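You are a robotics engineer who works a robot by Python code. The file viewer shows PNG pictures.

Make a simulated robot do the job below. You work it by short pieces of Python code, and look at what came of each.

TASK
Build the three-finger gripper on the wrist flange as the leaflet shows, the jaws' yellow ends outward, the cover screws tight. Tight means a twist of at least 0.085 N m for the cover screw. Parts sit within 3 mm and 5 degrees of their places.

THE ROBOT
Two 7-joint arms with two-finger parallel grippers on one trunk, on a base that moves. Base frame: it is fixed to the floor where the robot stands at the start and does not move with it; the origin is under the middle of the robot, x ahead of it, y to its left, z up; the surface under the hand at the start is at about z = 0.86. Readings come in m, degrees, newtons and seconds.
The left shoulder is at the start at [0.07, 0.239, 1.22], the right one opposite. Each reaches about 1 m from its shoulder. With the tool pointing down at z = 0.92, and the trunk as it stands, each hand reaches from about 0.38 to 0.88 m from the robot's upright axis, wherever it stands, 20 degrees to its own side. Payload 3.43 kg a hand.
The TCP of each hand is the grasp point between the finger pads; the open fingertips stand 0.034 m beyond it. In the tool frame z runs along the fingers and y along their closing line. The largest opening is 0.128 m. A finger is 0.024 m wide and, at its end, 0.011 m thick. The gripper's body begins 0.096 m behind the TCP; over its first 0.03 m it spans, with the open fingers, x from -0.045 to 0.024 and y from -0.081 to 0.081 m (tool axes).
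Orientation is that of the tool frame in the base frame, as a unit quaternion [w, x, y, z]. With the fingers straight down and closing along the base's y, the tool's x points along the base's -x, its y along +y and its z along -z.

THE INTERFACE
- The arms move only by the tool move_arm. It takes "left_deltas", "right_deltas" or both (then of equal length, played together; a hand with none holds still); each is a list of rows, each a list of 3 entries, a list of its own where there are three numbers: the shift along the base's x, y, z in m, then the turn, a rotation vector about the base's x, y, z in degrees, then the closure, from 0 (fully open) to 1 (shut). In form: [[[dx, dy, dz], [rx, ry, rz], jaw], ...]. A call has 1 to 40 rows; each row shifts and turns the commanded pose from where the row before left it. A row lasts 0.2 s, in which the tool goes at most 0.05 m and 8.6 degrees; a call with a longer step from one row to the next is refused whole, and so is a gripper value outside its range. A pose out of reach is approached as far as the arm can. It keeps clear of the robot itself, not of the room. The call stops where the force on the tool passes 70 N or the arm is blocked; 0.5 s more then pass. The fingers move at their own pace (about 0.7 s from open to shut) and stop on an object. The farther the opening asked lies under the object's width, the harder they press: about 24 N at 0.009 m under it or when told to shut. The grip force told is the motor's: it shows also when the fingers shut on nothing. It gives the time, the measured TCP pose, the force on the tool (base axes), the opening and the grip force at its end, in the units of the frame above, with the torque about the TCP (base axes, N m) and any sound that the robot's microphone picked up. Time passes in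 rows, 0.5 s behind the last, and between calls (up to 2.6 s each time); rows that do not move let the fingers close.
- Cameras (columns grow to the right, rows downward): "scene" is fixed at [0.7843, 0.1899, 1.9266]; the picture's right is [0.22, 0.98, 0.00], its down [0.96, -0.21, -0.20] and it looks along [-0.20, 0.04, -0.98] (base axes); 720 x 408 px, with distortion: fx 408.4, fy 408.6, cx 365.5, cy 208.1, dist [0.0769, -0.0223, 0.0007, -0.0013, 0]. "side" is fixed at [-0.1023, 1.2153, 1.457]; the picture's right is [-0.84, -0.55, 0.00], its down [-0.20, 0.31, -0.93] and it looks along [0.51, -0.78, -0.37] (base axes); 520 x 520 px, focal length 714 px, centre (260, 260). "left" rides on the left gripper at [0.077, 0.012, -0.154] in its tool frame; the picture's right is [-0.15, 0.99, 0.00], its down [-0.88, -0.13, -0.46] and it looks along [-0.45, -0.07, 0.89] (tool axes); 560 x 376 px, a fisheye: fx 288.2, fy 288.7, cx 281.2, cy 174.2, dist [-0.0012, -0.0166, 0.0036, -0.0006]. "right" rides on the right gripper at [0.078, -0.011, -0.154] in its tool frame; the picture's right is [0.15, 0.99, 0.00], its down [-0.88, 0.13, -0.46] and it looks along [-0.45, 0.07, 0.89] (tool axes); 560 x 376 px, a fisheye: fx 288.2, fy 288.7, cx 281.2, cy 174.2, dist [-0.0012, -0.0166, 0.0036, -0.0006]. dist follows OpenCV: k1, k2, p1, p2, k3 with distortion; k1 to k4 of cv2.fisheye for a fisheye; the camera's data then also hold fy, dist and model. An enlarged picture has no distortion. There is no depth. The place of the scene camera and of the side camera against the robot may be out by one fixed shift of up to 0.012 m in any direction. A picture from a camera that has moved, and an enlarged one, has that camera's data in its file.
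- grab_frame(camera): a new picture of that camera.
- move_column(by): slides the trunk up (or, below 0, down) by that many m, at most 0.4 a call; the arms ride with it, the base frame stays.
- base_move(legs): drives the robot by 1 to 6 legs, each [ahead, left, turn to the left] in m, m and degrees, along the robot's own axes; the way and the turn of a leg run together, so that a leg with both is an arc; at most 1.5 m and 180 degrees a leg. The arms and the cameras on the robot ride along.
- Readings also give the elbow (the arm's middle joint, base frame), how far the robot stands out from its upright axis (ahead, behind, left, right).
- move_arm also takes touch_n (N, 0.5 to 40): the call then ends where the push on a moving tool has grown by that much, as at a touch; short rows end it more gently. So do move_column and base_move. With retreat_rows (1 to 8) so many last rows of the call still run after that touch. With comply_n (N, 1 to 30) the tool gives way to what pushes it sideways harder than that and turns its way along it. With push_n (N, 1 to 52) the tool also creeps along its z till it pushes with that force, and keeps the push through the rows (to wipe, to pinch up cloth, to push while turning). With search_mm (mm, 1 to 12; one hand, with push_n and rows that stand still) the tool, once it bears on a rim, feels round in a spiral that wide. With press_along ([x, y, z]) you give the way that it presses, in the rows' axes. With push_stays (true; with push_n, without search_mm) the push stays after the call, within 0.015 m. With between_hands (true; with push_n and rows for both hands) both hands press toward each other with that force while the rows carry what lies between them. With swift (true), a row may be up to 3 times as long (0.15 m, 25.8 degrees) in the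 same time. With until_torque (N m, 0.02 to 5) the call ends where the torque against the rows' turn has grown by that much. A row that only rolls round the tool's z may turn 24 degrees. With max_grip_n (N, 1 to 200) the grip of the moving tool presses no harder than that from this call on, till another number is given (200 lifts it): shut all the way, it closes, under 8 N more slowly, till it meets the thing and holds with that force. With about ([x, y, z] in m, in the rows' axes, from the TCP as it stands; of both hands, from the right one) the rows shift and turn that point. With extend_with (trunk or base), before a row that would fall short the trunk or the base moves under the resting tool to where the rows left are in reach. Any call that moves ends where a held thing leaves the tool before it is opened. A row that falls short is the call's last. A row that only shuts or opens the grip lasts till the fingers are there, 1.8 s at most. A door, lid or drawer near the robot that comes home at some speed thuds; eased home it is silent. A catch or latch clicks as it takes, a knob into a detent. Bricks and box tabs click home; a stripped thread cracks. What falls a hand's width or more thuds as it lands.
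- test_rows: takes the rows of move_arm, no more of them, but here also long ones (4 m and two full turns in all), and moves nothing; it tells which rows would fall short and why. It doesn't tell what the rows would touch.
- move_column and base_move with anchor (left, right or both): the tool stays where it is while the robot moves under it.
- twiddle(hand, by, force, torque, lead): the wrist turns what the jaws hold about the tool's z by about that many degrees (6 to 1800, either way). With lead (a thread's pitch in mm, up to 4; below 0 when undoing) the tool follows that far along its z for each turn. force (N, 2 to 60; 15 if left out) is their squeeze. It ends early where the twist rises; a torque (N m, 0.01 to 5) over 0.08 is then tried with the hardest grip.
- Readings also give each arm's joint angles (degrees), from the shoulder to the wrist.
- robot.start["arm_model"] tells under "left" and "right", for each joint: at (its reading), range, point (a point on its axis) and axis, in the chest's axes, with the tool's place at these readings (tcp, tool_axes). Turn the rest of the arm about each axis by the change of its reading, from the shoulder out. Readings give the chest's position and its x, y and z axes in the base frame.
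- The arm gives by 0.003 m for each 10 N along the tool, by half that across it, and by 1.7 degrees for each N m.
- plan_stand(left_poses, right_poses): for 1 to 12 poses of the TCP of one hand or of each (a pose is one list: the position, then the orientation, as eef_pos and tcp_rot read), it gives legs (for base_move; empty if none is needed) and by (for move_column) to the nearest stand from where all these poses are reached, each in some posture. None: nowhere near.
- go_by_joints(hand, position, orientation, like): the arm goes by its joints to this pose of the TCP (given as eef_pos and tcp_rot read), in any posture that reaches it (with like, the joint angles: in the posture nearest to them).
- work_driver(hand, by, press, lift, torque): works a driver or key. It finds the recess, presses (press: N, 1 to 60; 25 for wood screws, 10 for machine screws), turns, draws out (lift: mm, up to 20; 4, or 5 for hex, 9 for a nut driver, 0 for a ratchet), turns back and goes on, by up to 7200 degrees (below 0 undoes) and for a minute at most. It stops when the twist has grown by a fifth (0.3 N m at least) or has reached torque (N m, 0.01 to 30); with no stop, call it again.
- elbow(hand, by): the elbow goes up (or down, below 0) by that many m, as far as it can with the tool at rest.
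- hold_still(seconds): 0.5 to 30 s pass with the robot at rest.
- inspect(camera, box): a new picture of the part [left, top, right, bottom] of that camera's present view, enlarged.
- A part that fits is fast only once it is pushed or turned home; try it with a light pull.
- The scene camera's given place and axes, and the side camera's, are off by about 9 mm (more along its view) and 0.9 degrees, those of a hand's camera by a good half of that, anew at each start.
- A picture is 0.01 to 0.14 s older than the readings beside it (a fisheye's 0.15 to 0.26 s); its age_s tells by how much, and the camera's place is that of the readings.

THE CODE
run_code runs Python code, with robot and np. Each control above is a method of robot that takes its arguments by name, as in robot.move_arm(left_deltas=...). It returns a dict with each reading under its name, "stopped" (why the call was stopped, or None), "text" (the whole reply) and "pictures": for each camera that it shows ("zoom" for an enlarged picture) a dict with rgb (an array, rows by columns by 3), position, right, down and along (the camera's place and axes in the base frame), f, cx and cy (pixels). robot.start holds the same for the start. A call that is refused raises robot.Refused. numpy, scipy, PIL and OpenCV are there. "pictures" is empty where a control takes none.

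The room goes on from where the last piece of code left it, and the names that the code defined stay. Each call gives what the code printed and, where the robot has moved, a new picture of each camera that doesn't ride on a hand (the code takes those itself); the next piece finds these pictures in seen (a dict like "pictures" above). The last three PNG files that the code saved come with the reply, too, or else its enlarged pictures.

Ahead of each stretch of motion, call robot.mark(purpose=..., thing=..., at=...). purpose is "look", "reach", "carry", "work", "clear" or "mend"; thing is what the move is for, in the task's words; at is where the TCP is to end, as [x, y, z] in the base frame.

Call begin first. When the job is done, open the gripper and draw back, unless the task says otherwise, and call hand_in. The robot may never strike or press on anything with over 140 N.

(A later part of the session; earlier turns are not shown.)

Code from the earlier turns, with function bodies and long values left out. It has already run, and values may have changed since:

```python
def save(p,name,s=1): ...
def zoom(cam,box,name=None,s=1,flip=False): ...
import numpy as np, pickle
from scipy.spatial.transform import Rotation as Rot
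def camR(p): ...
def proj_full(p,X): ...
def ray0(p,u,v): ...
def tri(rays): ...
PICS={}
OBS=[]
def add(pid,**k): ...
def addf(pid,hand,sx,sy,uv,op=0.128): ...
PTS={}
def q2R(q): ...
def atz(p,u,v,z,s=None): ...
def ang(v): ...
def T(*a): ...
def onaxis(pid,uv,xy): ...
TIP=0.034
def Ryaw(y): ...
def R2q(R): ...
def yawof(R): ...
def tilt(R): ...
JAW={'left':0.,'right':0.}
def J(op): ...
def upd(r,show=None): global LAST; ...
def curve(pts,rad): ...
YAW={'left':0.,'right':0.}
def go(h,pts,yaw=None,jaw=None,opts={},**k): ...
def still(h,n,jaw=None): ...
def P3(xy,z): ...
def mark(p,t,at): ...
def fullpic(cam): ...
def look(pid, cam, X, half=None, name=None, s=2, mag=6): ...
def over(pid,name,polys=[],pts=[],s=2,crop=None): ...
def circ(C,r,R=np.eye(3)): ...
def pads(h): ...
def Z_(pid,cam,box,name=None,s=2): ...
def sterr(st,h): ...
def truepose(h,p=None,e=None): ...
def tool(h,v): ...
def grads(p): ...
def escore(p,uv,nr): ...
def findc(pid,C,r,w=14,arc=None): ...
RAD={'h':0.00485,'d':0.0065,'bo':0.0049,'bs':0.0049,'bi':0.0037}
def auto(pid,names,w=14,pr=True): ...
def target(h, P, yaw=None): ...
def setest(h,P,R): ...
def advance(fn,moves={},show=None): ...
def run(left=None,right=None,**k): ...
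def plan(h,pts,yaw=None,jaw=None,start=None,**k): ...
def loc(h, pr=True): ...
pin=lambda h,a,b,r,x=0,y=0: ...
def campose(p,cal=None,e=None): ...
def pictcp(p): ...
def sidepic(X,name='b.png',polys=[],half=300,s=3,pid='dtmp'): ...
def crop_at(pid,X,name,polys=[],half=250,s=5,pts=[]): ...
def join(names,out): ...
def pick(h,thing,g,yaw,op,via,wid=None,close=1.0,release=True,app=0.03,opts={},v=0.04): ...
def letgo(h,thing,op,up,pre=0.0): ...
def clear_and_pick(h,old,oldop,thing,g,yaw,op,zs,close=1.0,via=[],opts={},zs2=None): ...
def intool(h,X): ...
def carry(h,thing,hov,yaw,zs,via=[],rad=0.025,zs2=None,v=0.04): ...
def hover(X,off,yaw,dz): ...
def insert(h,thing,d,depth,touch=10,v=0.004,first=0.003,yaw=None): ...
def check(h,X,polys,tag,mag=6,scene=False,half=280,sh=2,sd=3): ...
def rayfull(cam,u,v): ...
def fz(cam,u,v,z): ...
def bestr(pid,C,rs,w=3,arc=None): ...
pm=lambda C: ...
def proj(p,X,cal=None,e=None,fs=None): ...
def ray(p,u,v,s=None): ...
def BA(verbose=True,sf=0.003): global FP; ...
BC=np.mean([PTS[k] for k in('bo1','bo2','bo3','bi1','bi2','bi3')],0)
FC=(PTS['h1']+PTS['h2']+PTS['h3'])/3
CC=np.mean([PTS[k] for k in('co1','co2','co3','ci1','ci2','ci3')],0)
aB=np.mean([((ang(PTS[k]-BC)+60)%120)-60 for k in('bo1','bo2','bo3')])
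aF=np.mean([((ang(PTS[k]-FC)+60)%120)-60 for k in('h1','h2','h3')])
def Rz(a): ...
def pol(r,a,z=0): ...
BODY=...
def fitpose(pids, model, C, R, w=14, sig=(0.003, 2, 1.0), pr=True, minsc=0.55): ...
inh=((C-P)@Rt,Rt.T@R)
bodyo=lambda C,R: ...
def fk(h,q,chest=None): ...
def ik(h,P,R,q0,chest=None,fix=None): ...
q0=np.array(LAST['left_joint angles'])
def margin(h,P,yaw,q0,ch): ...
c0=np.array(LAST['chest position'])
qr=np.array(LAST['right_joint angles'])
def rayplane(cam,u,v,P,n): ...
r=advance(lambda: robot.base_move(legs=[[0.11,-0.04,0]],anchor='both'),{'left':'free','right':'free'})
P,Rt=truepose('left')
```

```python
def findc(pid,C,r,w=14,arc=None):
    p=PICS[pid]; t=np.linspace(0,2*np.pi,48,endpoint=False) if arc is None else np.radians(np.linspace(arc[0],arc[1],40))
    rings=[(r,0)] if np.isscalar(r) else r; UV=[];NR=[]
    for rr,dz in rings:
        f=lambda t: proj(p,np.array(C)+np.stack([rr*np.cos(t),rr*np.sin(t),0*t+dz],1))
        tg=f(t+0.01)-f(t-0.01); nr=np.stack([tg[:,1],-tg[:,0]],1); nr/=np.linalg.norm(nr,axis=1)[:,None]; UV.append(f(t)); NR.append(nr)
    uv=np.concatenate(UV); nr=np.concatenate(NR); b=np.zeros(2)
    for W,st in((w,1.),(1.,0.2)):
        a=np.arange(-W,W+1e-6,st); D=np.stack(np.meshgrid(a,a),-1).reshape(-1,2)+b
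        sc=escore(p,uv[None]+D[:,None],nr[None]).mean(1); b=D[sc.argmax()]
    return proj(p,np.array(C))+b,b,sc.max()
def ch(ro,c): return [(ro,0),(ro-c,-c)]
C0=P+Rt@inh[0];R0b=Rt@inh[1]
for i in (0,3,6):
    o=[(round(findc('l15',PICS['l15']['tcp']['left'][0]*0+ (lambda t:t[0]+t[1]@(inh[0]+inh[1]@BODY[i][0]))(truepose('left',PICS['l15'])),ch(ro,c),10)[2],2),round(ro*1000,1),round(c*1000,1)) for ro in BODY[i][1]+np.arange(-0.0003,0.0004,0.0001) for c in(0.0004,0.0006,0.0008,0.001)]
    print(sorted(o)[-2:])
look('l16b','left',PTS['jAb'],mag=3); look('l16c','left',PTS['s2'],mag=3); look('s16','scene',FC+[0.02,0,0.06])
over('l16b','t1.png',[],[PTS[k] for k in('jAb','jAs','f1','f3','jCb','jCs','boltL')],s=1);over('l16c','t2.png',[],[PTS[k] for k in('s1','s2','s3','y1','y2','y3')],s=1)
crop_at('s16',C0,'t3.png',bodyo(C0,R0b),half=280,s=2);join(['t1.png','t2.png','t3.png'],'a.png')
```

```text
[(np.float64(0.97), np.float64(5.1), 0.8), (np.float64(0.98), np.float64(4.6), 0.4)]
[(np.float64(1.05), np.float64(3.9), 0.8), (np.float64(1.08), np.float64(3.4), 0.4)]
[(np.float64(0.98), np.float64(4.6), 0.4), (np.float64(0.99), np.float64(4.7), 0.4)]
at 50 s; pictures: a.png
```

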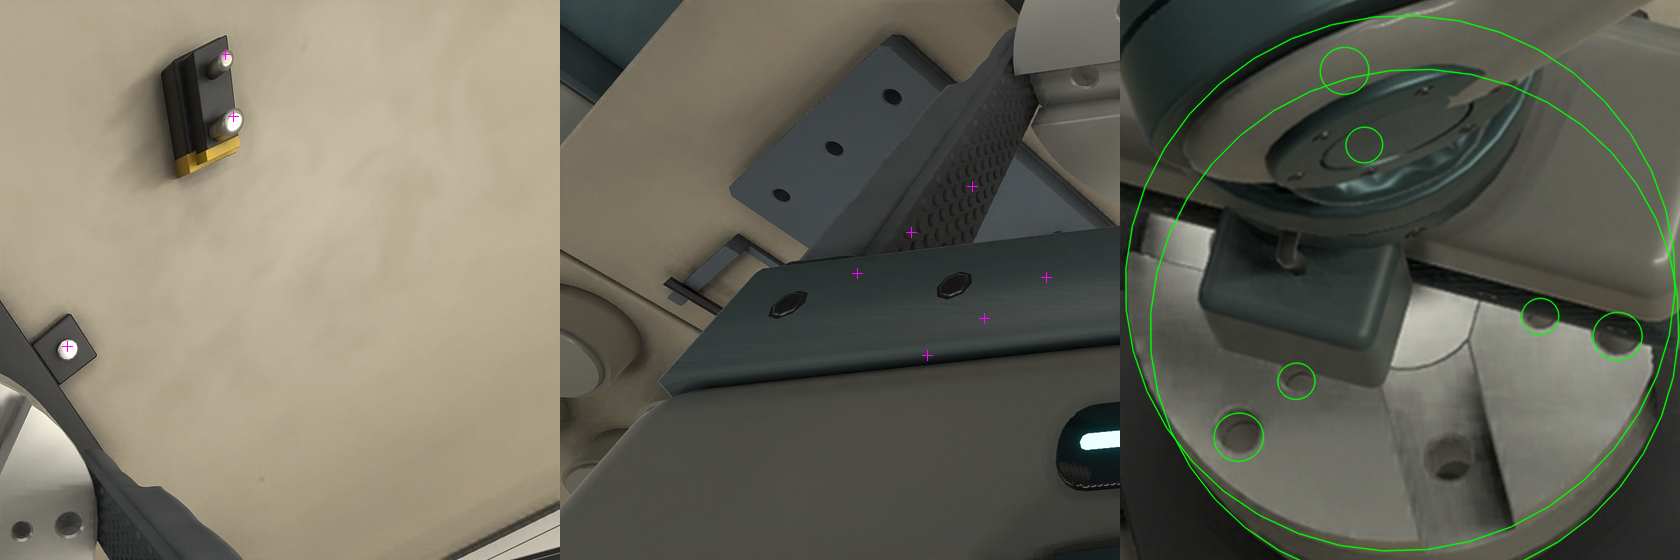

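```python
BODY=[(pol(0.045,a+60),ch(0.00505,0.0008)) for a in(0,120,240)]+[(pol(0.029,a+60),ch(0.00385,0.0008)) for a in(0,120,240)]+[(pol(0.036,a,-0.014),ch(0.00505,0.0008)) for a in(0,120,240)]
for i in(1,2,3): PTS['rh%d'%i]=P3(PTS['p%d'%i],0.8759)
RAD.update({'rh':0.0052,'boltL':0.004,'boltR':0.004})
print(bestr('l16c',PTS['rh3'],np.arange(0.004,0.006,0.0002),w=8))
auto('l16c',['rh1','rh2','rh3'],w=8)
OBS.append(('l16b','jAs',np.array([226.5,59.5])));OBS.append(('l16b','jAb',np.array([234.5,121.])));add('l16',boltL=(841,145))
loc('left')
P,Rt=truepose('left')
C1,R1=fitpose(['l16'],BODY,P+Rt@inh[0],Rt@inh[1],w=8)
C2,R2=fitpose(['d16'],BODY,C1,R1,w=6)
def fit2(pm,C,R,w=6,**k):
    return fitpose(pm,BODY,C,R,w=w,**k)
C3,R3=fitpose(['d16','s16'],[BODY[i] for i in(0,2,3,5,6)],C1,R1,w=6,minsc=0.5)
C4,R4=fitpose(['d16','s16','l16'],BODY,C1,R1,w=6)
print(FC,aF)
```

```text
(np.float64(4.4), array([1.8, 1. ]), np.float64(1.42))
l16c [('rh1', [0.6, 0.8], np.float64(1.14)), ('rh2', [1.2, 0.8], np.float64(1.14)), ('rh3', [1.0, 1.2], np.float64(1.12))]
loc left [540.76 173.43 965.16] yaw -27.54 [-0.63  0.18] shift [-1.04  0.23  0.26] [0.04 0.02 0.11] res {'rh1': 0.2, 'rh2': 0.3, 'rh3': 0.1, 'jAs': 0.0, 'jAb': 0.3, 'boltL': 0.3}
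fit [541.74 172.97 967.08] yaw 2.65 zaxis [-0.08  0.54] res [(0, 0.2), (1, 0.3), (2, 0.3), (3, 0.2), (4, 0.1), (5, 0.3), (6, 0.4), (7, 0.4), (8, 1.4)]
fit [543.26 170.58 966.  ] yaw 2.61 zaxis [-0.09  0.51] res [(0, 0.4), (1, 0.1), (2, 0.2), (3, 0.1), (4, 0.3), (5, 0.3), (7, 0.1), (8, 6.8)]
fit [541.94 172.77 966.99] yaw 2.60 zaxis [0.02 0.41] res [(0, 0.8), (1, 0.1), (2, 0.2), (3, 0.3), (0, 0.9), (1, 0.8), (2, 0.7), (4, 0.3)]
fit [541.81 172.94 967.07] yaw 2.59 zaxis [0.01 0.5 ] res [(0, 0.9), (1, 0.3), (2, 0.0), (3, 0.2), (4, 0.4), (5, 0.3), (7, 0.3), (8, 7.1), (0, 1.4), (2, 0.8), (3, 1.0), (6, 0.3), (8, 3.9), (0, 0.1), (1, 0.5), (2, 0.2), (3, 0.4), (4, 0.2), (5, 0.3), (6, 0.3), (7, 0.5), (8, 1.2)]
[0.5402 0.1698 0.8991] 2.9226508505799487
at 50 s; pictures: none, as the robot has not moved
```

```python
def place(h,thing,C,R,Ct,Rt,first,over_=0.004,touch=10,v=0.004,purpose='carry',**k):
    # the held part is at (C,R); bring it over (Ct,Rt) within the first drop, then down to it
    P,Rh=truepose(h); D=Rt@R.T; Pt=np.array(Ct)+D@(P-C); mark(purpose,thing,Pt)
    rows=plan(h,[P3(Pt,P[2]-first),Pt-[0,0,over_]],R1=D@Rh,v=v,rad=0.0015,span=(0,1))
    t=robot.test_rows(**{h+'_deltas':rows})['text']
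    if 'every row' not in t: print(t); return
    r=run(**{h:rows},touch_n=touch,**k); print('left to go',((truepose(h)[0]-Pt)*1000).round(1)); return r
r=place('left','gripper body',C4,R4,P3(FC,FC[2]+0.04),Rz(aF),0.006,over_=0.006,touch=14)
look('d17','side',FC+[0,0,0.025],mag=6); over('d17','b.png',bodyo(P3(FC,FC[2]+0.04),Rz(aF)))
```

```text
left hand would fall short: row 4, 5, 6, 7, 8, 9, 10 (row 4: joint 1, 2 at its end (1 is at the shoulder); short by 0.004 m and 1.0 degrees; another posture of the arm reaches the last pose; with extend_with the robot looks for a place from which the rows are in reach)
Traceback (most recent call last):
  File "code47", line 10, in <module>
    look('d17','side',FC+[0,0,0.025],mag=6); over('d17','b.png',bodyo(P3(FC,FC[2]+0.04),Rz(aF)))
                                                                ~~~~~^^^^^^^^^^^^^^^^^^^^^^^^^^
  File "code39", line 31, in <lambda>
    bodyo=lambda C,R:[circ(C,0.055,R),circ(C-R[:,2]*0.04,0.055,R)]+[circ(C+R@m,r,R) for m,r in BODY[:6]]
                                                                    ~~~~^^^^^^^^^^^
  File "code15", line 30, in circ
    t=np.linspace(0,2*np.pi,40,endpoint=False); return np.array(C)+np.stack([r*np.cos(t),r*np.sin(t),0*t],1)@R.T
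                                                                             ~^~~~~~~~~~
ValueError: operands could not be broadcast together with shapes (2,2) (40,)
at 50 s; pictures: scene, side, 201_zoom.png
```

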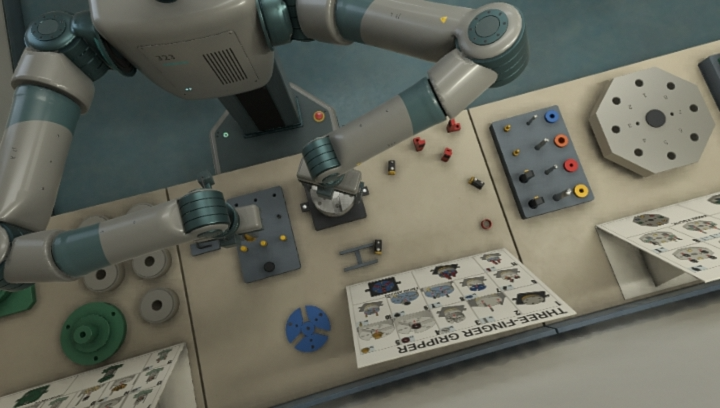

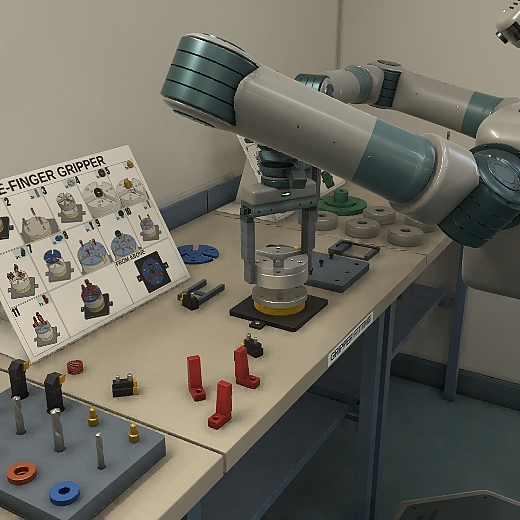

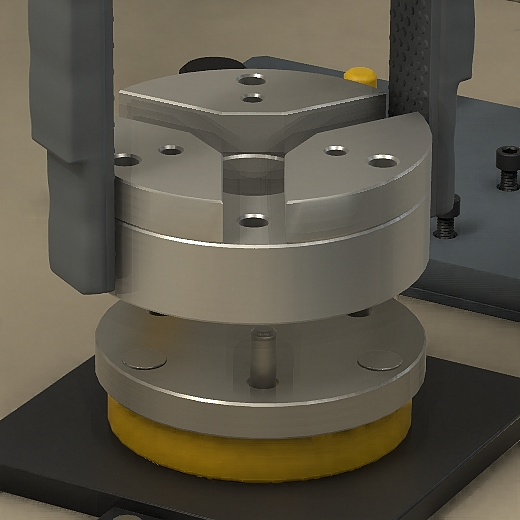

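```python
bodyo=lambda C,R:[circ(C,0.055,R),circ(C-R[:,2]*0.04,0.055,R)]+[circ(C+R@m,r[0][0],R) for m,r in BODY[:6]]
def tr(h,rows): return robot.test_rows(**{h+'_deltas':rows})['text'][:150]
print('still',tr('left',still('left',15)))
for n in(3,6,12): print(n,tr('left',[[[0,0,-0.034/n],[0,0,0],1.0]]*n))
for d,rv in(([-0.0016,-0.0031,-0.006],[0,0,0]),([0,0,-0.006],[0.5,0,0]),([0,0,-0.006],[0,0,0.3]),([-0.0016,-0.0031,-0.006],[0.5,0,0.3])):
    print(d,rv,tr('left',[[d,rv,1.0]]+[[[0,0,-0.004],[0,0,0],1.0]]*7))
P,Rh=truepose('left'); D=Rz(aF)@R4.T; Pt=P3(FC,FC[2]+0.04)+D@(P-C4)
rows=plan('left',[P3(Pt,P[2]-0.006),Pt-[0,0,0.006]],R1=D@Rh,v=0.004,rad=0.0015,span=(0,1))
for r_ in rows: print(np.array(r_[0])*1000,np.array(r_[1]),r_[2])
```

```text
still every row is in reach
3 every row is in reach
6 every row is in reach
12 every row is in reach
[-0.0016, -0.0031, -0.006] [0, 0, 0] every row is in reach
[0, 0, -0.006] [0.5, 0, 0] every row is in reach
[0, 0, -0.006] [0, 0, 0.3] every row is in reach
[-0.0016, -0.0031, -0.006] [0.5, 0, 0.3] every row is in reach
[-0.6742 -1.3164 -2.5527] [ 0.1994 -0.0044  0.1299] 1.0
[-0.7669 -1.4974 -3.1923] [ 6.3956 -0.1411  4.1682] 1.0
[-0.1436 -0.2804 -3.5891] [15.9118 -0.3511 10.3702] 1.0
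[ 0.      0.     -3.6176] [0. 0. 0.] 1.0
[ 0.      0.     -3.6176] [0. 0. 0.] 1.0
[ 0.      0.     -3.6176] [0. 0. 0.] 1.0
[ 0.      0.     -3.6176] [0. 0. 0.] 1.0
[ 0.      0.     -3.6176] [0. 0. 0.] 1.0
[ 0.      0.     -3.6176] [0. 0. 0.] 1.0
[ 0.      0.     -2.9502] [0. 0. 0.] 1.0
at 50 s; pictures: scene, side
```

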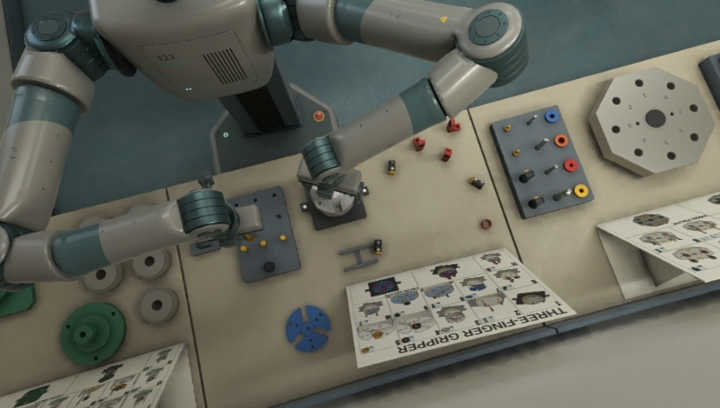

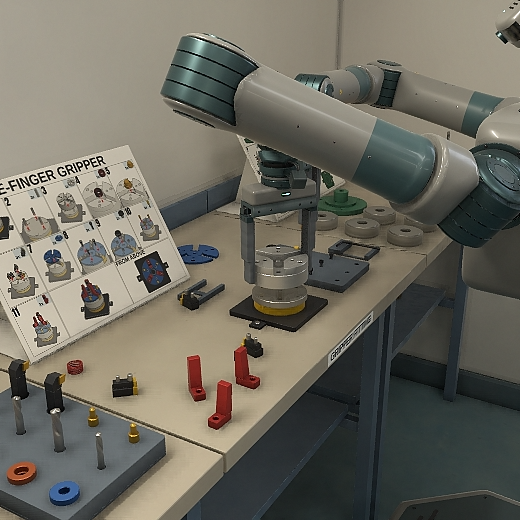

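```python
def plan(h,pts,yaw=None,jaw=None,v=0.04,rad=0.03,n=None,span=None,jspan=None,R1=None,start=None,acc=0.012):
    P0,Ra=truepose(h) if start is None else start
    out,s,sk=curve([P0]+list(pts),rad); L=max(s[-1],1e-9)
    y0=yawof(Ra); y0=y0+360*np.round((YAW[h]-y0)/360)
    if R1 is not None:
        y1=yawof(R1); y1=y1+360*np.round(((y0 if yaw is None else yaw)-y1)/360); E1=Rot.from_matrix(R1@Ryaw(y1).T).as_rotvec()
    else: y1=y0 if yaw is None else yaw; E1=np.zeros(3)
    E0=Rot.from_matrix(Ra@Ryaw(y0).T).as_rotvec()
    def Rf(f): return Rot.from_rotvec(E0*(1-f)+E1*f).as_matrix()@Ryaw(y0+(y1-y0)*f)
    dy=abs(y1-y0)+np.degrees(np.linalg.norm(E1-E0))
    a,b=(0,L) if span is None else (sk[span[0]],sk[span[1]])
    ja,jb=(0,L) if jspan is None else (sk[jspan[0]],sk[jspan[1]])
    ss=np.linspace(0,L,401); f=np.clip((ss-a)/max(b-a,1e-9),0,1); fs=0.5*f+0.5*(f*f*(3-2*f))
    ds=L/400; vlim=np.minimum(v,7.8/np.maximum(np.gradient(fs*dy,ds),1e-9))
    vv=vlim.copy(); vv[0]=vv[-1]=0
    for i in range(1,401): vv[i]=min(vv[i],np.sqrt(vv[i-1]**2+2*acc*ds))
    for i in range(399,-1,-1): vv[i]=min(vv[i],np.sqrt(vv[i+1]**2+2*acc*ds))
    t=np.r_[0,np.cumsum(2*ds/(vv[1:]+vv[:-1]))]
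    N=max(1,int(np.ceil(t[-1]))); N=N if n is None else max(N,n)
    sq=np.interp(np.linspace(0,t[-1],N+1),t,ss)
    Pq=np.stack([np.interp(sq,s,out[:,k]) for k in range(3)],1); fq=np.interp(sq,ss,fs)
    j0=JAW[h]; j1=j0 if jaw is None else jaw; rows=[]
    for i in range(N):
        w=np.degrees(Rot.from_matrix(Rf(fq[i+1])@Rf(fq[i]).T).as_rotvec()); jf=np.clip((sq[i+1]-ja)/max(jb-ja,1e-9),0,1)
        rows.append([(Pq[i+1]-Pq[i]).tolist(),w.tolist(),float(j0+(j1-j0)*jf)])
    assert np.linalg.norm(P0+np.sum([x[0] for x in rows],0)-pts[-1])<1e-6 and sum(np.linalg.norm(x[1]) for x in rows)<dy+1
    return rows
_run2=run
def run(left=None,right=None,**k):
    for h,x in(('left',left),('right',right)):
        if x and any(np.abs(q[0]).max()>0 or np.abs(q[1]).max()>0 for q in x):
            t=robot.test_rows(**{h+'_deltas':x})['text']
            if 'every row' not in t: raise RuntimeError(t)
    return _run2(left,right,**k)
r=place('left','gripper body',C4,R4,P3(FC,FC[2]+0.04),Rz(aF),0.006,over_=0.006,touch=14)
look('d17','side',FC+[0,0,0.025],mag=6); over('d17','b.png',bodyo(P3(FC,FC[2]+0.04),Rz(aF)))
```

```text
l t 52.7 est [540.1 169.4 938.4] yaw -27.30 [-0.29  0.08] read-pred [0. 0. 0.] [ 0.52 -0.15  0.36] F [1.8, 0.0, -4.1] T [-0.04, 0.1, 0.0] op 0.1097 g 24.0 stop: stopped in row 10 (left hand): the force on the tool changed by as much as was asked; the commanded pose now lies on the row's line, as far along as the tool got
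   >> stopped in row 10 (left hand): the force on the tool changed by as much as was asked; the commanded pose now lies on the row's line, as far along as the tool got
left to go [ 0.9 -0.9  1.2]
at 53 s; pictures: scene, side, b.png
```

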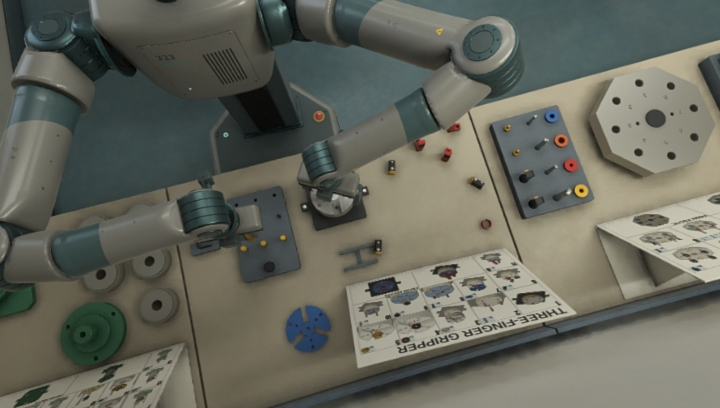

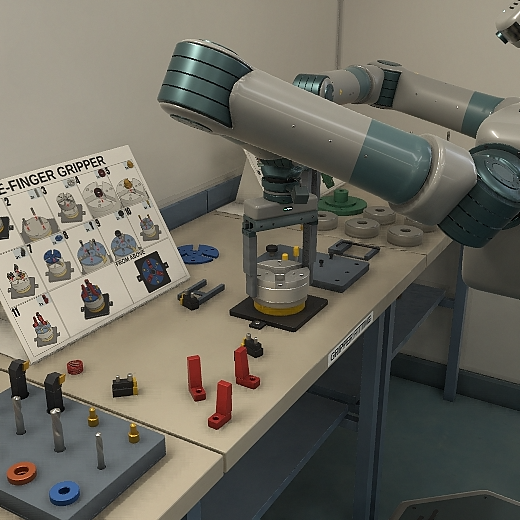

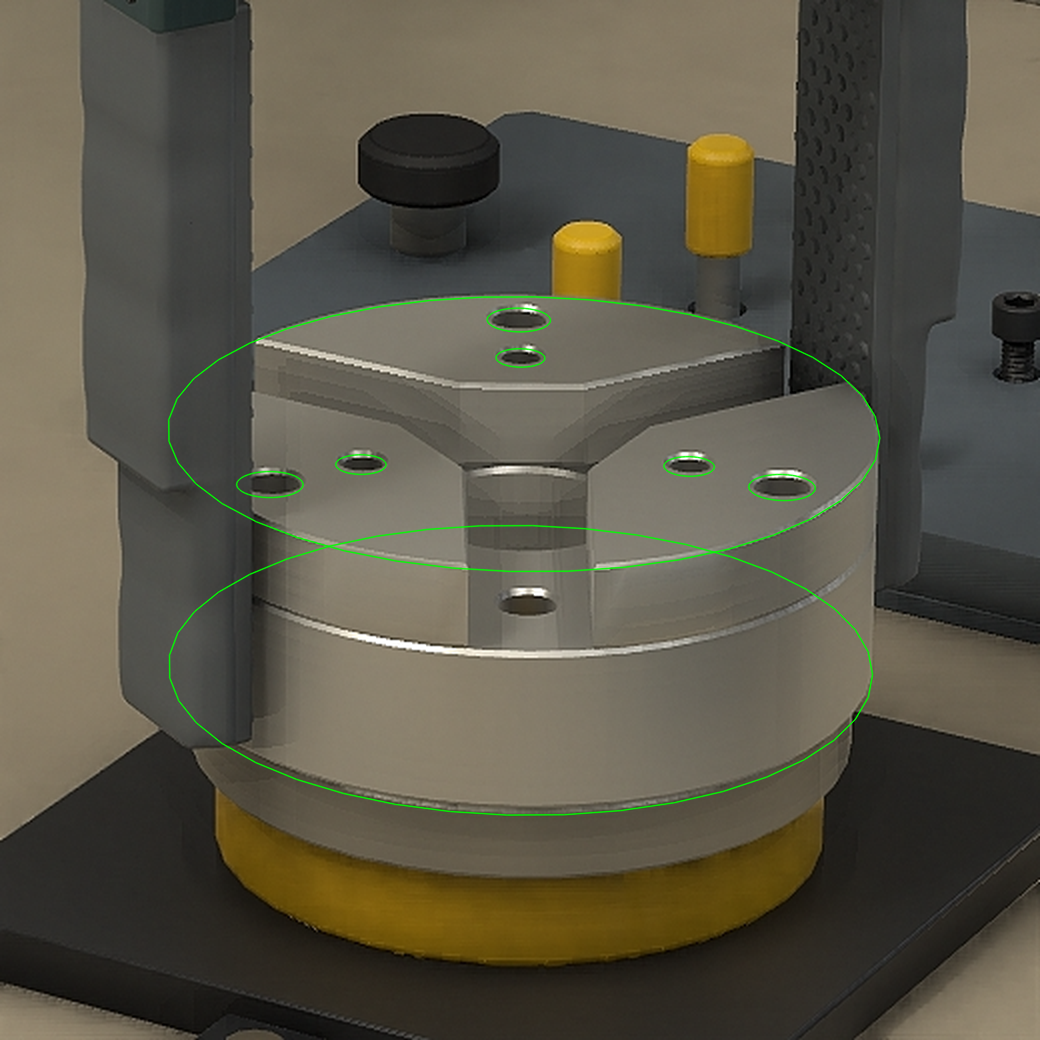

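```python
P=truepose('left')[0]; mark('clear','gripper body',P3(P,0.99)); run(left=still('left',1,0.0))
S=P3(PTS['spr'],0.8735)
g=S+[0,0,TIP+0.008]
mark('reach','spring',g)
pts=[P3(P,1.0),P3(g,0.985),g]
run(left=plan('left',pts,-14,J(0.042),rad=0.025,span=(1,2),jspan=(1.5.__trunc__(),2)) if False else [[a,b,(0.0 if i<4 else min(J(0.042),(i-3)/6*J(0.042)))] for i,(a,b,c) in enumerate(plan('left',pts,-14,0,rad=0.025,span=(1,2)))])
look('s18','scene',FC+[0,0,0.04]);look('d18','side',FC+[0,0,0.025]);look('r18','right',FC+[0,0,0.04],mag=4)
AC,AR=fitpose(['s18','d18'],BODY,P3(FC,FC[2]+0.04),Rz(aF),w=4,sig=(0.001,1,0.05))
crop_at('s18',AC,'t1.png',bodyo(AC,AR)[:1]+bodyo(AC,AR)[2:],half=300,s=2)
sprm=lambda C:[circ(C,0.0125),circ(C-[0,0,0.0135],0.0125)]
look('l18','left',S,mag=4); crop_at('l18',S,'t2.png',sprm(S)+pads('left'),half=300,s=2)
sidepic(S+[0,0,0.01],'t3.png',sprm(S)+pads('left'),half=300,s=2); join(['t1.png','t2.png','t3.png'],'a.png')
```

```text
l t 53.8 est [540.  169.4 938.5] yaw -27.25 [-0.26  0.07] read-pred [-0.2  0.   0.2] [ 0.06 -0.02  0.12] F [-0.9, 0.2, 0.4] T [0.03, -0.01, -0.01] op 0.1277 g 0.1 stop: None
l t 57.6 est [690.6 541.8 914.1] yaw -14.08 [-0.07  0.01] read-pred [-0.9  1.1 -1.6] [-0.11  0.01 -0.14] F [0.3, 0.1, -0.2] T [0.03, -0.04, 0.03] op 0.042 g 0.0 stop: None
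fit [540.12 169.69 939.72] yaw 3.10 zaxis [-0.01 -0.  ] res [(0, 0.3), (1, 0.4), (2, 0.4), (3, 0.1), (4, 0.4), (5, 0.5), (6, 0.6), (7, 1.2), (8, 1.0), (0, 0.6), (1, 0.2), (2, 0.3), (3, 0.7), (4, 0.2), (5, 0.4), (7, 0.5), (8, 5.5)]
at 58 s; pictures: scene, side, a.png
```

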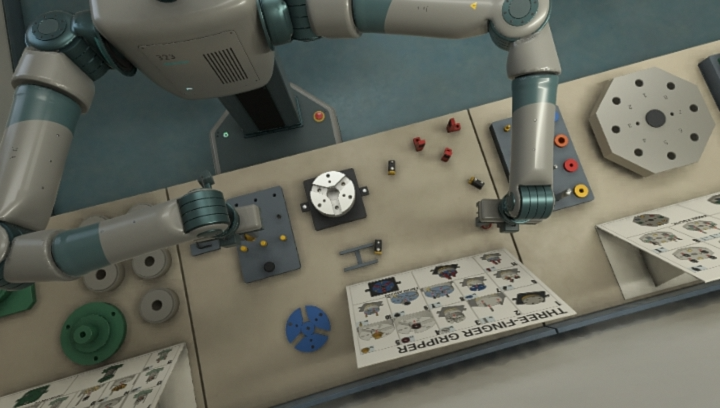

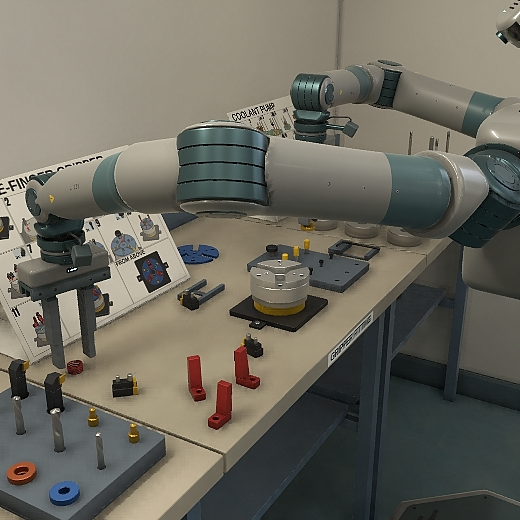

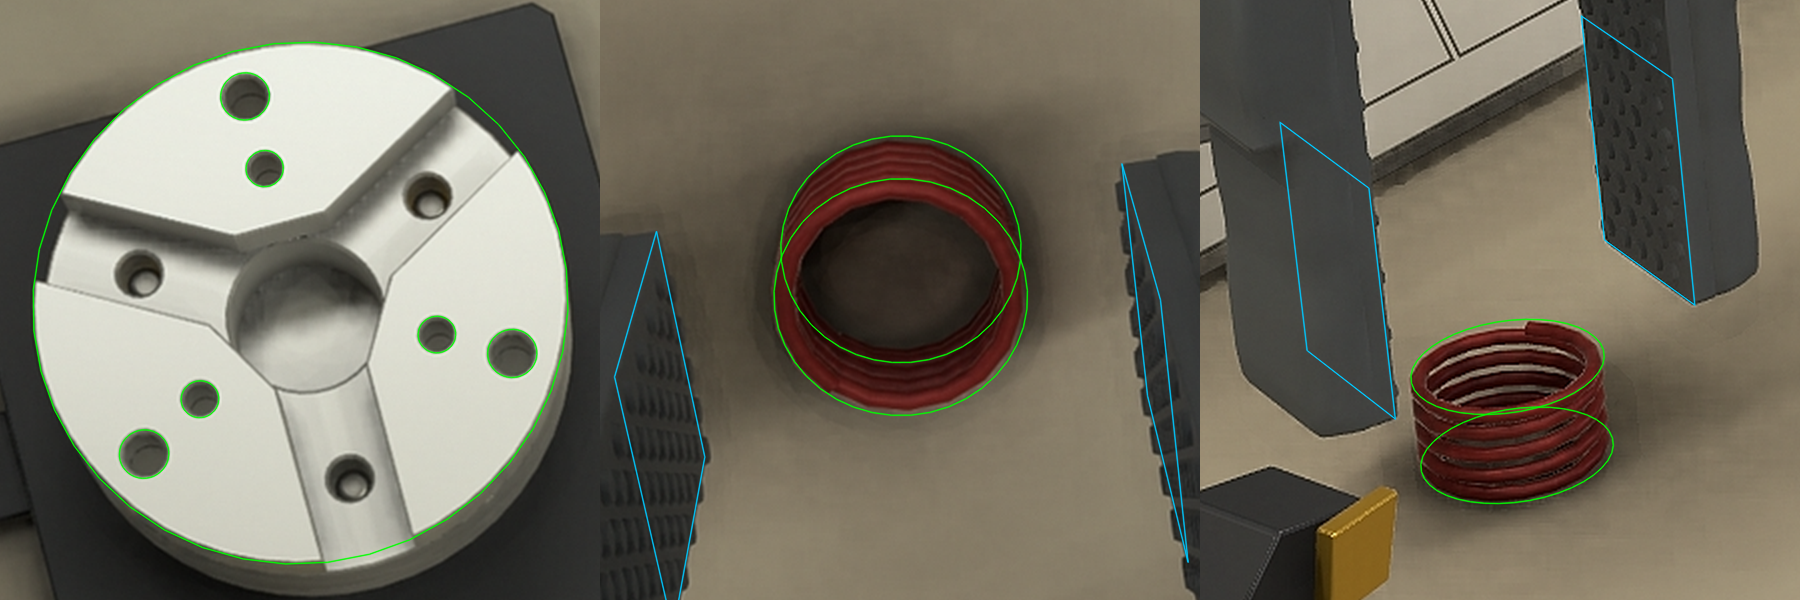

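```python
aA=ang(AR[:,0])
for i in range(3):
    PTS['ao%d'%i]=AC+Rz(aA)@BODY[i][0];PTS['ai%d'%i]=AC+Rz(aA)@BODY[3+i][0];PTS['as%d'%i]=AC+Rz(aA)@BODY[6+i][0]
RAD.update({'ao':BODY[0][1],'ai':BODY[3][1],'as':BODY[6][1],'rh':0.0044})
AH=['ao0','ao1','ao2','ai0','ai1','ai2']
def autoloc(h,names,X,tag,mag=3,w=12,minsc=0.6,extra=[]):
    n0=len(OBS)
    look(tag,h,X,mag=mag); p=PICS[tag]; H,W=p['rgb'].shape[:2]; ob=[]
    for k in names:
        uv=proj(p,PTS[k])
        if not(20<uv[0]<W-20 and 20<uv[1]<H-20): continue
        c,b,s=findc(tag,PTS[k],RAD[k.rstrip('0123456789')],w)
        if s>minsc: ob.append((k,c,b,s))
    # keep those that agree with the best one
    B=np.array([o[2] for o in ob]); cnt=[sum(o[3] for o,bb in zip(ob,B) if np.linalg.norm(bb-b)<3.5) for b in B]; b0=B[np.argmax(cnt)]
    for k,c,b,s in ob:
        if np.linalg.norm(b-b0)<3.5: OBS.append((tag,k,c))
    print(tag,[(o[0],o[2].round(1).tolist(),round(float(o[3]),2)) for o in ob]); loc(h)
g=P3(S,0.8687+TIP); P=truepose('left')[0]; mark('reach','spring',g)
run(left=plan('left',[P3(g,P[2]-0.003),g],-14,J(0.036),v=0.01,rad=0.003)+still('left',1,1.0))
off=np.array([0,0,TIP-0.0048])
carry('left','spring',P3(AC,AC[2]+0.012+TIP),-14,1.0)
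autoloc('left',AH,AC,'l19',mag=2.8)
Sg=tool('left',off); look('l19b','left',Sg,mag=5); crop_at('l19b',Sg,'t1.png',sprm(Sg)+pads('left')+[(circ(AC-[0,0,0.014],0.0165),(255,0,0))],half=300,s=2)
sidepic(Sg,'t2.png',sprm(Sg)+pads('left')+[(circ(AC-[0,0,0.014],0.0165),(255,0,0))],half=300,s=3); join(['t1.png','t2.png'],'a.png'); print((Sg-AC)*1000)
```

```text
l t 58.9 est [692.  541.  902.7] yaw -14.05 [0.14 0.03] read-pred [1.3 0.4 0.1] [ 0.36  0.07 -0.14] F [0.3, 0.3, 0.7] T [-0.02, -0.03, -0.02] op 0.0237 g 24.4 stop: None
l t 63.3 est [539.4 169.3 985.6] yaw -14.00 [ 0.06 -0.01] read-pred [-0.8 -0.5 -0.1] [ 0.11 -0.01 -0.01] F [0.4, -0.3, -0.2] T [0.03, -0.04, -0.01] op 0.0237 g 24.4 stop: None
l19 [('ao0', [-0.0, 1.8], 1.31), ('ao1', [1.8, 3.2], 0.98), ('ai0', [1.4, 1.4], 1.0), ('ai1', [1.6, 2.8], 0.91)]
loc left [538.36 169.22 986.39] yaw -14.05 [ 0.08 -0.01] shift [-1.03 -0.04  0.77] [ 0.02 -0.01 -0.05] res {'ao0': 0.6, 'ao1': 0.2, 'ai0': 0.7, 'ai1': 0.2}
[-1.7475 -0.4318 17.4672]
at 63 s; pictures: scene, side, a.png
```

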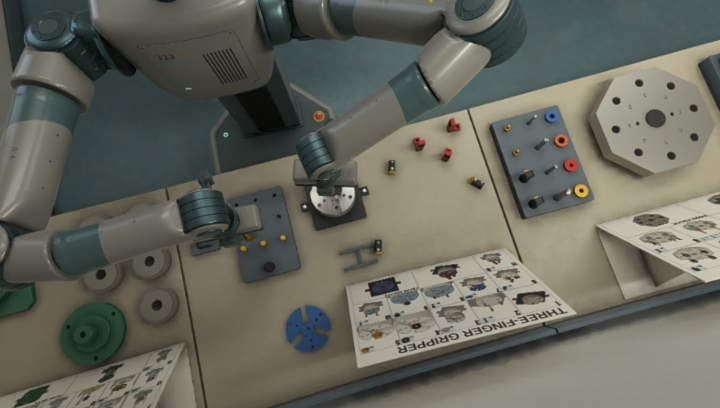

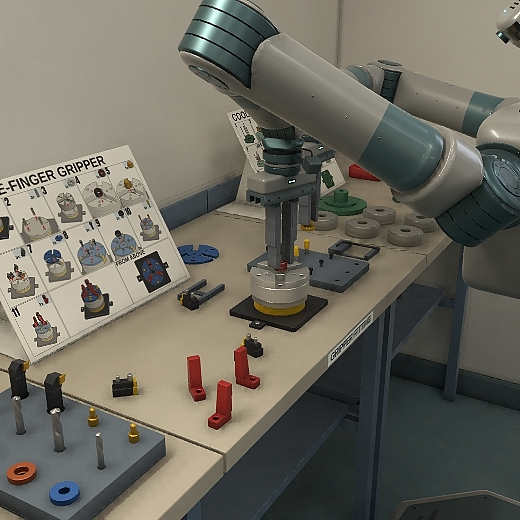

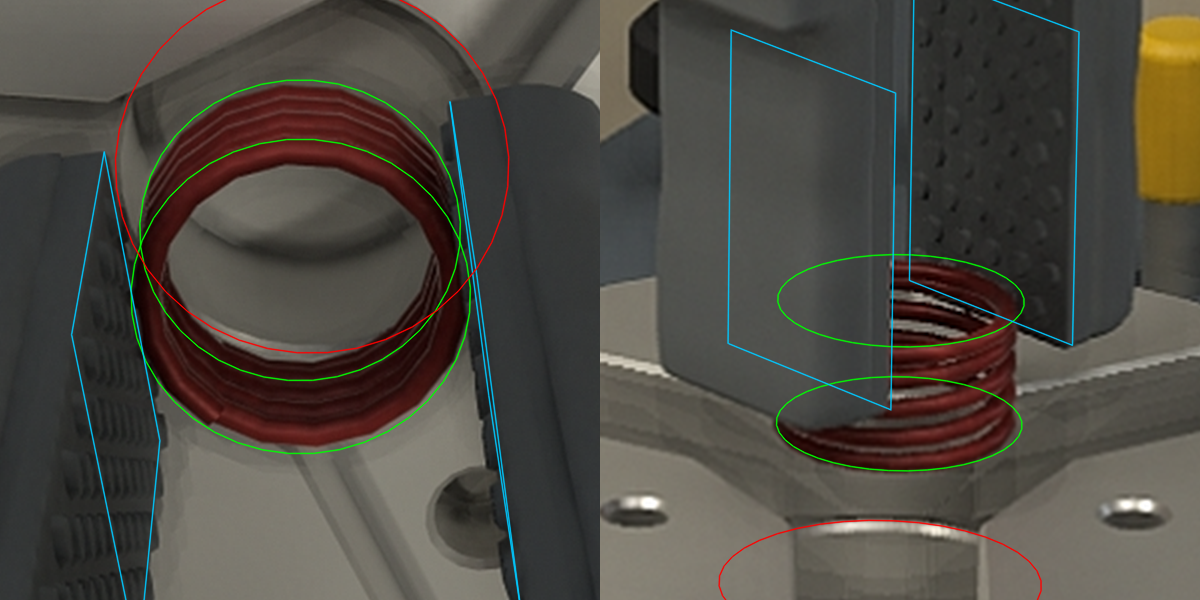

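```python
e=P3(AC,AC[2]+0.0008+TIP); P=truepose('left')[0]; mark('carry','spring',e)
r=run(left=plan('left',[P3(e,P[2]-0.004),e],-14,v=0.005,rad=0.002),touch_n=4)
mark('clear','spring',e)
run(left=still('left',1,J(0.030)))
look('l20','left',AC-[0,0,0.02],mag=5); Sb=AC-[0,0,0.0355-0.0135]
crop_at('l20',AC-[0,0,0.02],'a.png',sprm(Sb)+[(circ(AC-[0,0,0.014],0.0165),(255,0,0))],half=300,s=2)
```

```text
l t 64.4 est [540.3 169.8 974.5] yaw -14.00 [ 0.01 -0.  ] read-pred [ 1.3  1.2 -0.5] [ 0.11 -0.01 -0.01] F [-0.2, 0.2, 0.3] T [0.0, 0.02, 0.0] op 0.0237 g 24.0 stop: None
l t 65.0 est [540.4 170.  974.4] yaw -14.00 [ 0.01 -0.  ] read-pred [ 1.   1.2 -0.6] [-0.01  0.   -0.01] F [0.8, -0.5, 0.4] T [0.0, 0.02, 0.0] op 0.0295 g 0.1 stop: None
at 65 s; pictures: scene, side, a.png
```

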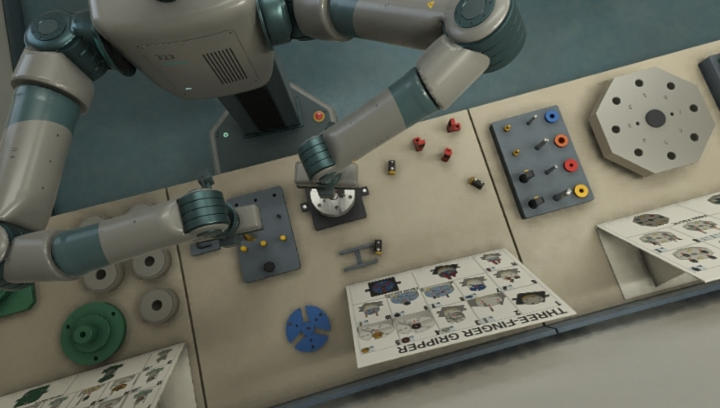

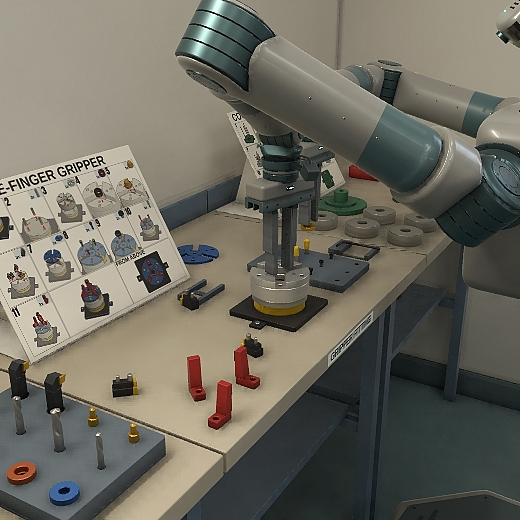

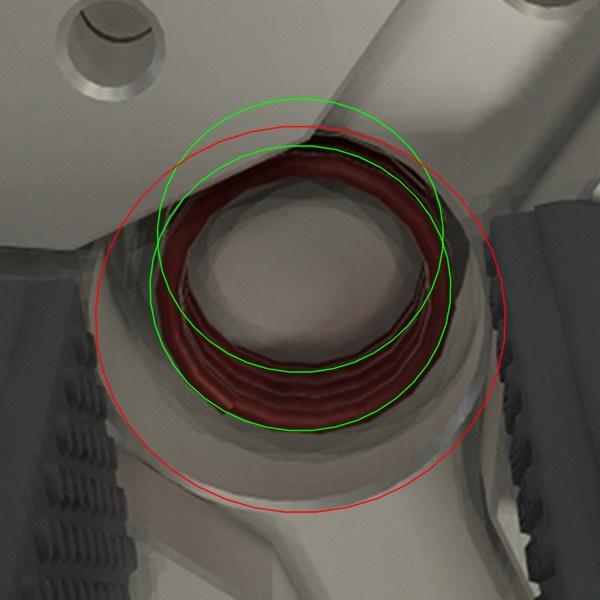

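```python
def jframe(j):
    b,s=PTS['j%sb'%j],PTS['j%ss'%j]; return P3(b,0.8602),Rz(ang(b-s))
def jl(j,X): C,R=jframe(j); return ((X-C)@R*1000).round(1)
def onplane(pid,uv,X0,n):
    o,d=ray(pid,*uv); return o+d*np.dot(X0-o,n)/np.dot(d,n)
print([jl('B',atz('d_spr',u,v,0.8602)) for u,v in((693,866),(990,831))],[jl('A',atz('d_j',u,v,0.8602)) for u,v in((607,459),(697,417))])
C,R=jframe('B')
for y,uvs in((-0.0088,[(690,780),(932,745),(987,743)]),(-0.0062,[(694,706),(970,675),(938,678)])): print([jl('B',onplane('d_spr',uv,C+R@[0,y,0],R[:,1])) for uv in uvs])
C,R=jframe('A')
print([jl('A',atz('d_j',u,v,0.8822)) for u,v in((614,313),(676,283),(470,233))],[jl('A',atz('d_j',u,v,0.874)) for u,v in((607,378),(697,338))])
# slot width
p='l14'; print('slot',[((atz('l1b',u,v,BC[2])-BC)@Rz(aB+180)*1000).round(1) for u,v in((533,483),(645,536),(443,712),(555,755))])
for j in 'ABC': print(j,jframe(j)[0],ang(jframe(j)[1][:,0]),PTS['j%sb'%j][2])
```

```text
[array([-27.6,  -7.9,   0. ]), array([ 9.2, -8.3,  0. ])] [array([-27. ,   8.4,   0. ]), array([-26.9,  -8.7,   0. ])]
[array([-27.1,  -8.8,  13. ]), array([ 2.8, -8.8, 13.8]), array([ 9.6, -8.8, 13.1])]
[array([-25.8,  -6.2,  21.9]), array([ 8.2, -6.2, 21.6]), array([ 4.2, -6.2, 21.7])]
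[array([-26.6,   6.8,  22. ]), array([-26.1,  -5.3,  22. ]), array([ 4. ,  5.8, 22. ])] [array([-28.5,   9.8,  13.8]), array([-28.7,  -7. ,  13.8])]
slot [array([54.1,  9.4,  0. ]), array([ 53.5, -10. ,   0. ]), array([16.6,  9.7,  0. ]), array([ 17., -10.,   0.])]
A [0.4984 0.334  0.8602] -13.504412174647499 0.8919143090867903
B [0.5738 0.5387 0.8602] -133.12153693272427 0.8919073990556786
C [0.6974 0.251  0.8602] -14.40998611307008 0.8919019783007718
at 65 s; pictures: none, as the robot has not moved
```

```python
def box(C,R,x0,x1,w,z): return C+np.array([[x0,-w,z],[x1,-w,z],[x1,w,z],[x0,w,z]])@R.T
def jawm(C,R): return [box(C,R,-0.027,0.0092,0.0086,0.0135),box(C,R,-0.026,0.0082,0.0061,0.022),circ(C+R@[0,0,0.0317],0.003,R),circ(C+R@[-0.018,0,0.0317],0.002,R)]
C,R=jframe('B'); yB=ang(R[:,0])+180
g=C+R@[-0.009,0,0.015+TIP+0.025]
P=truepose('left')[0]
pick('left','jaw',g,yB,0.03,[P3(P,1.0),P3(g,0.99)],close=None)
look('l21','left',C+[0,0,0.02],mag=4); crop_at('l21',C+R@[-0.009,0,0.02],'t3.png',jawm(C,R)+pads('left'),half=300,s=2)
offP=np.array([0.0003,0,TIP-0.005])
hov=P3(AC,AC[2]+0.016+TIP)
mark('carry','piston',hov); P=truepose('right')[0]
go('right',[P3(hov,P[2]+0.005),hov],0,rad=0.02)
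autoloc('right',AH,AC,'r21',mag=2.8)
pm=lambda C:[circ(C,0.009),circ(C-[0,0,0.002],0.011),circ(C-[0,0,0.0115],0.0155),circ(C-[0,0,0.0185],0.0155)]
Sg=tool('right',offP); look('r21b','right',Sg,mag=5); crop_at('r21b',Sg,'t1.png',pm(Sg)+pads('right')+[(circ(AC-[0,0,0.014],0.0165),(255,0,0))],half=300,s=2)
sidepic(Sg-[0,0,0.01],'t2.png',pm(Sg)+pads('right')+[(circ(AC-[0,0,0.014],0.0165),(255,0,0))],half=300,s=3); join(['t1.png','t2.png','t3.png'],'a.png'); print((Sg-AC)*1000)
```

```text
l t 68.6 est [581.9 545.5 934.5] yaw 46.91 [-0.24 -0.02] read-pred [2.2 0.3 0.3] [-0.36 -0.03  0.05] F [-0.6, -0.1, -0.5] T [-0.03, -0.01, 0.0] op 0.0295 g 0.2 stop: None
r t 71.3 est [540.1 170.1 989.1] yaw -0.11 [-0.06 -0.11] read-pred [-0.   0.5 -0.8] [-0.11 -0.23 -0.23] F [0.3, 0.1, -1.3] T [-0.02, 0.01, 0.03] op 0.0208 g 23.9 stop: None
r21 [('ao0', [1.4, -1.6], 0.77), ('ao1', [0.2, -0.0], 1.14), ('ao2', [1.4, 0.4], 0.84), ('ai1', [0.4, -0.2], 0.98)]
loc right [540.11 169.75 989.46] yaw -0.37 [-0.02 -0.13] shift [ 0.   -0.32  0.33] [ 0.03 -0.01 -0.26] res {'ao0': 0.8, 'ao1': 0.2, 'ao2': 0.2, 'ai1': 0.1}
[-0.2467  0.0451 20.7367]
at 71 s; pictures: scene, side, a.png
```

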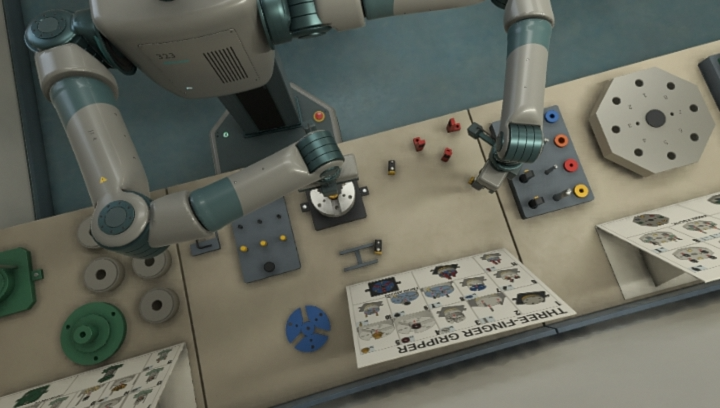

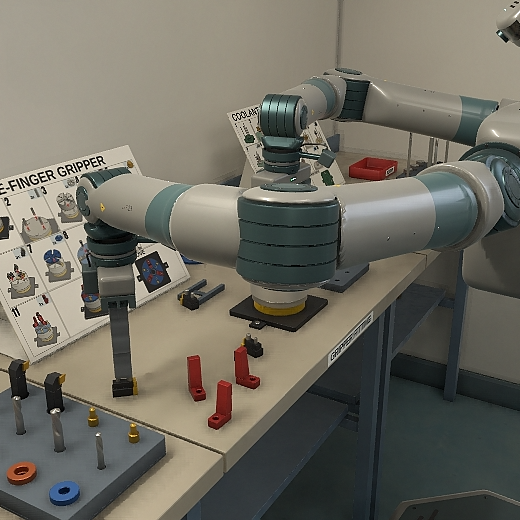

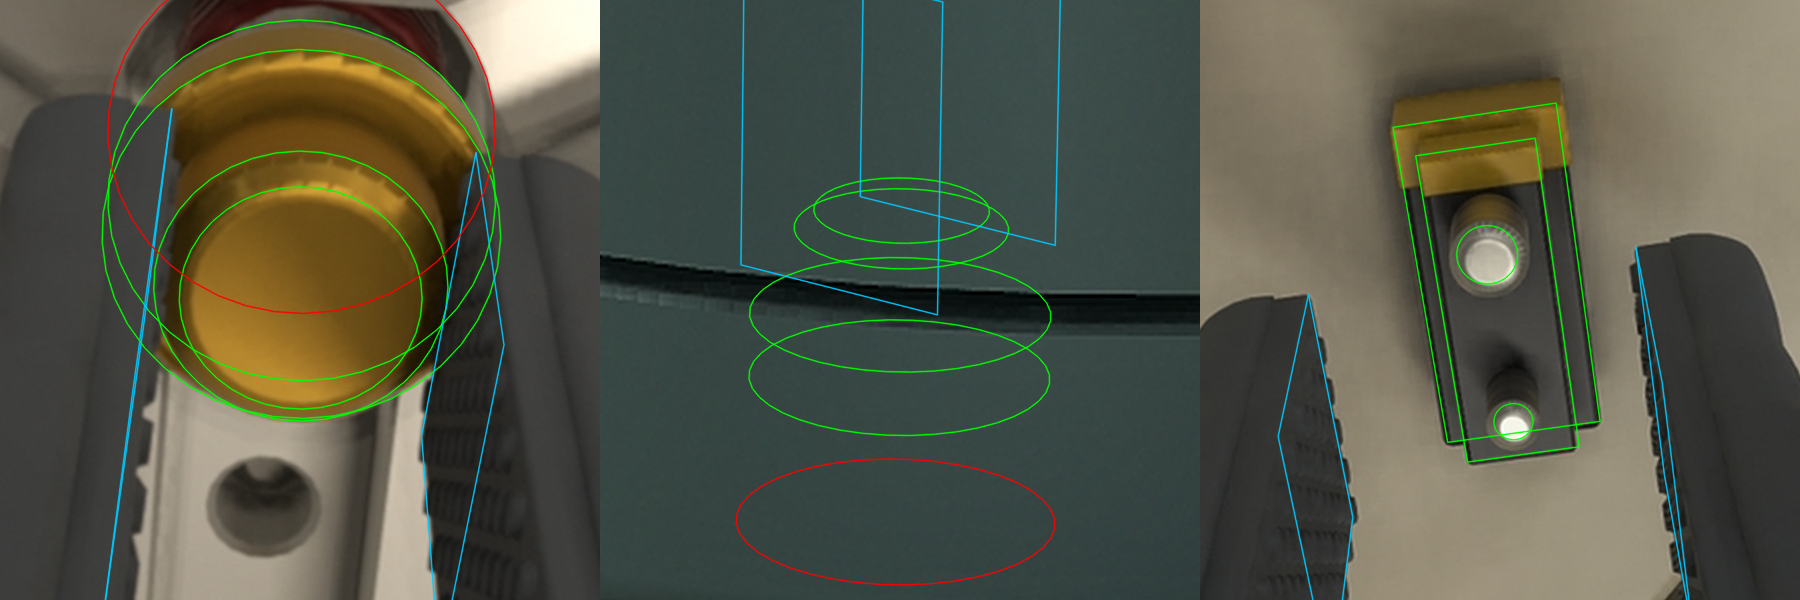

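```python
e=P3(AC,AC[2]+0.0002+TIP)+[0.0001,-0.0002,0]; P=truepose('right')[0]; mark('carry','piston',e)
r=run(right=plan('right',[P3(e,P[2]-0.004),e],YAW['right'],v=0.004,rad=0.002),touch_n=3)
mark('clear','piston',e)
run(right=still('right',1,J(0.027)))
autoloc('right',AH,AC,'r22',mag=2.8)
Sg=AC-[0,0,0.003]; look('r22b','right',Sg,mag=5); crop_at('r22b',Sg,'a.png',pm(Sg)[:3]+[(circ(AC-[0,0,0.014],0.0165),(255,0,0))],half=300,s=2)
```

```text
r t 72.7 est [540.3 169.7 973.8] yaw -0.07 [-0.01 -0.03] read-pred [ 0.7  1.6 -0.6] [-0.11 -0.23  0.34] F [-0.4, -1.4, 0.9] T [0.03, -0.02, -0.02] op 0.0207 g 24.2 stop: None
r t 73.2 est [540.4 169.9 973.8] yaw -0.03 [-0.01  0.04] read-pred [ 0.7  1.4 -0.4] [0.01 0.49 0.3 ] F [-0.3, -0.7, 2.0] T [0.04, -0.01, -0.02] op 0.0265 g 0.0 stop: None
r22 [('ao1', [-0.0, 1.6], 1.08), ('ai1', [-0.4, 1.6], 0.87)]
loc right [540.01 169.86 973.7 ] yaw -0.02 [-0.01  0.04] shift [-0.38 -0.01 -0.09] [-0.  0.  0.] res {'ao1': 0.2, 'ai1': 0.2}
at 73 s; pictures: scene, side, a.png
```

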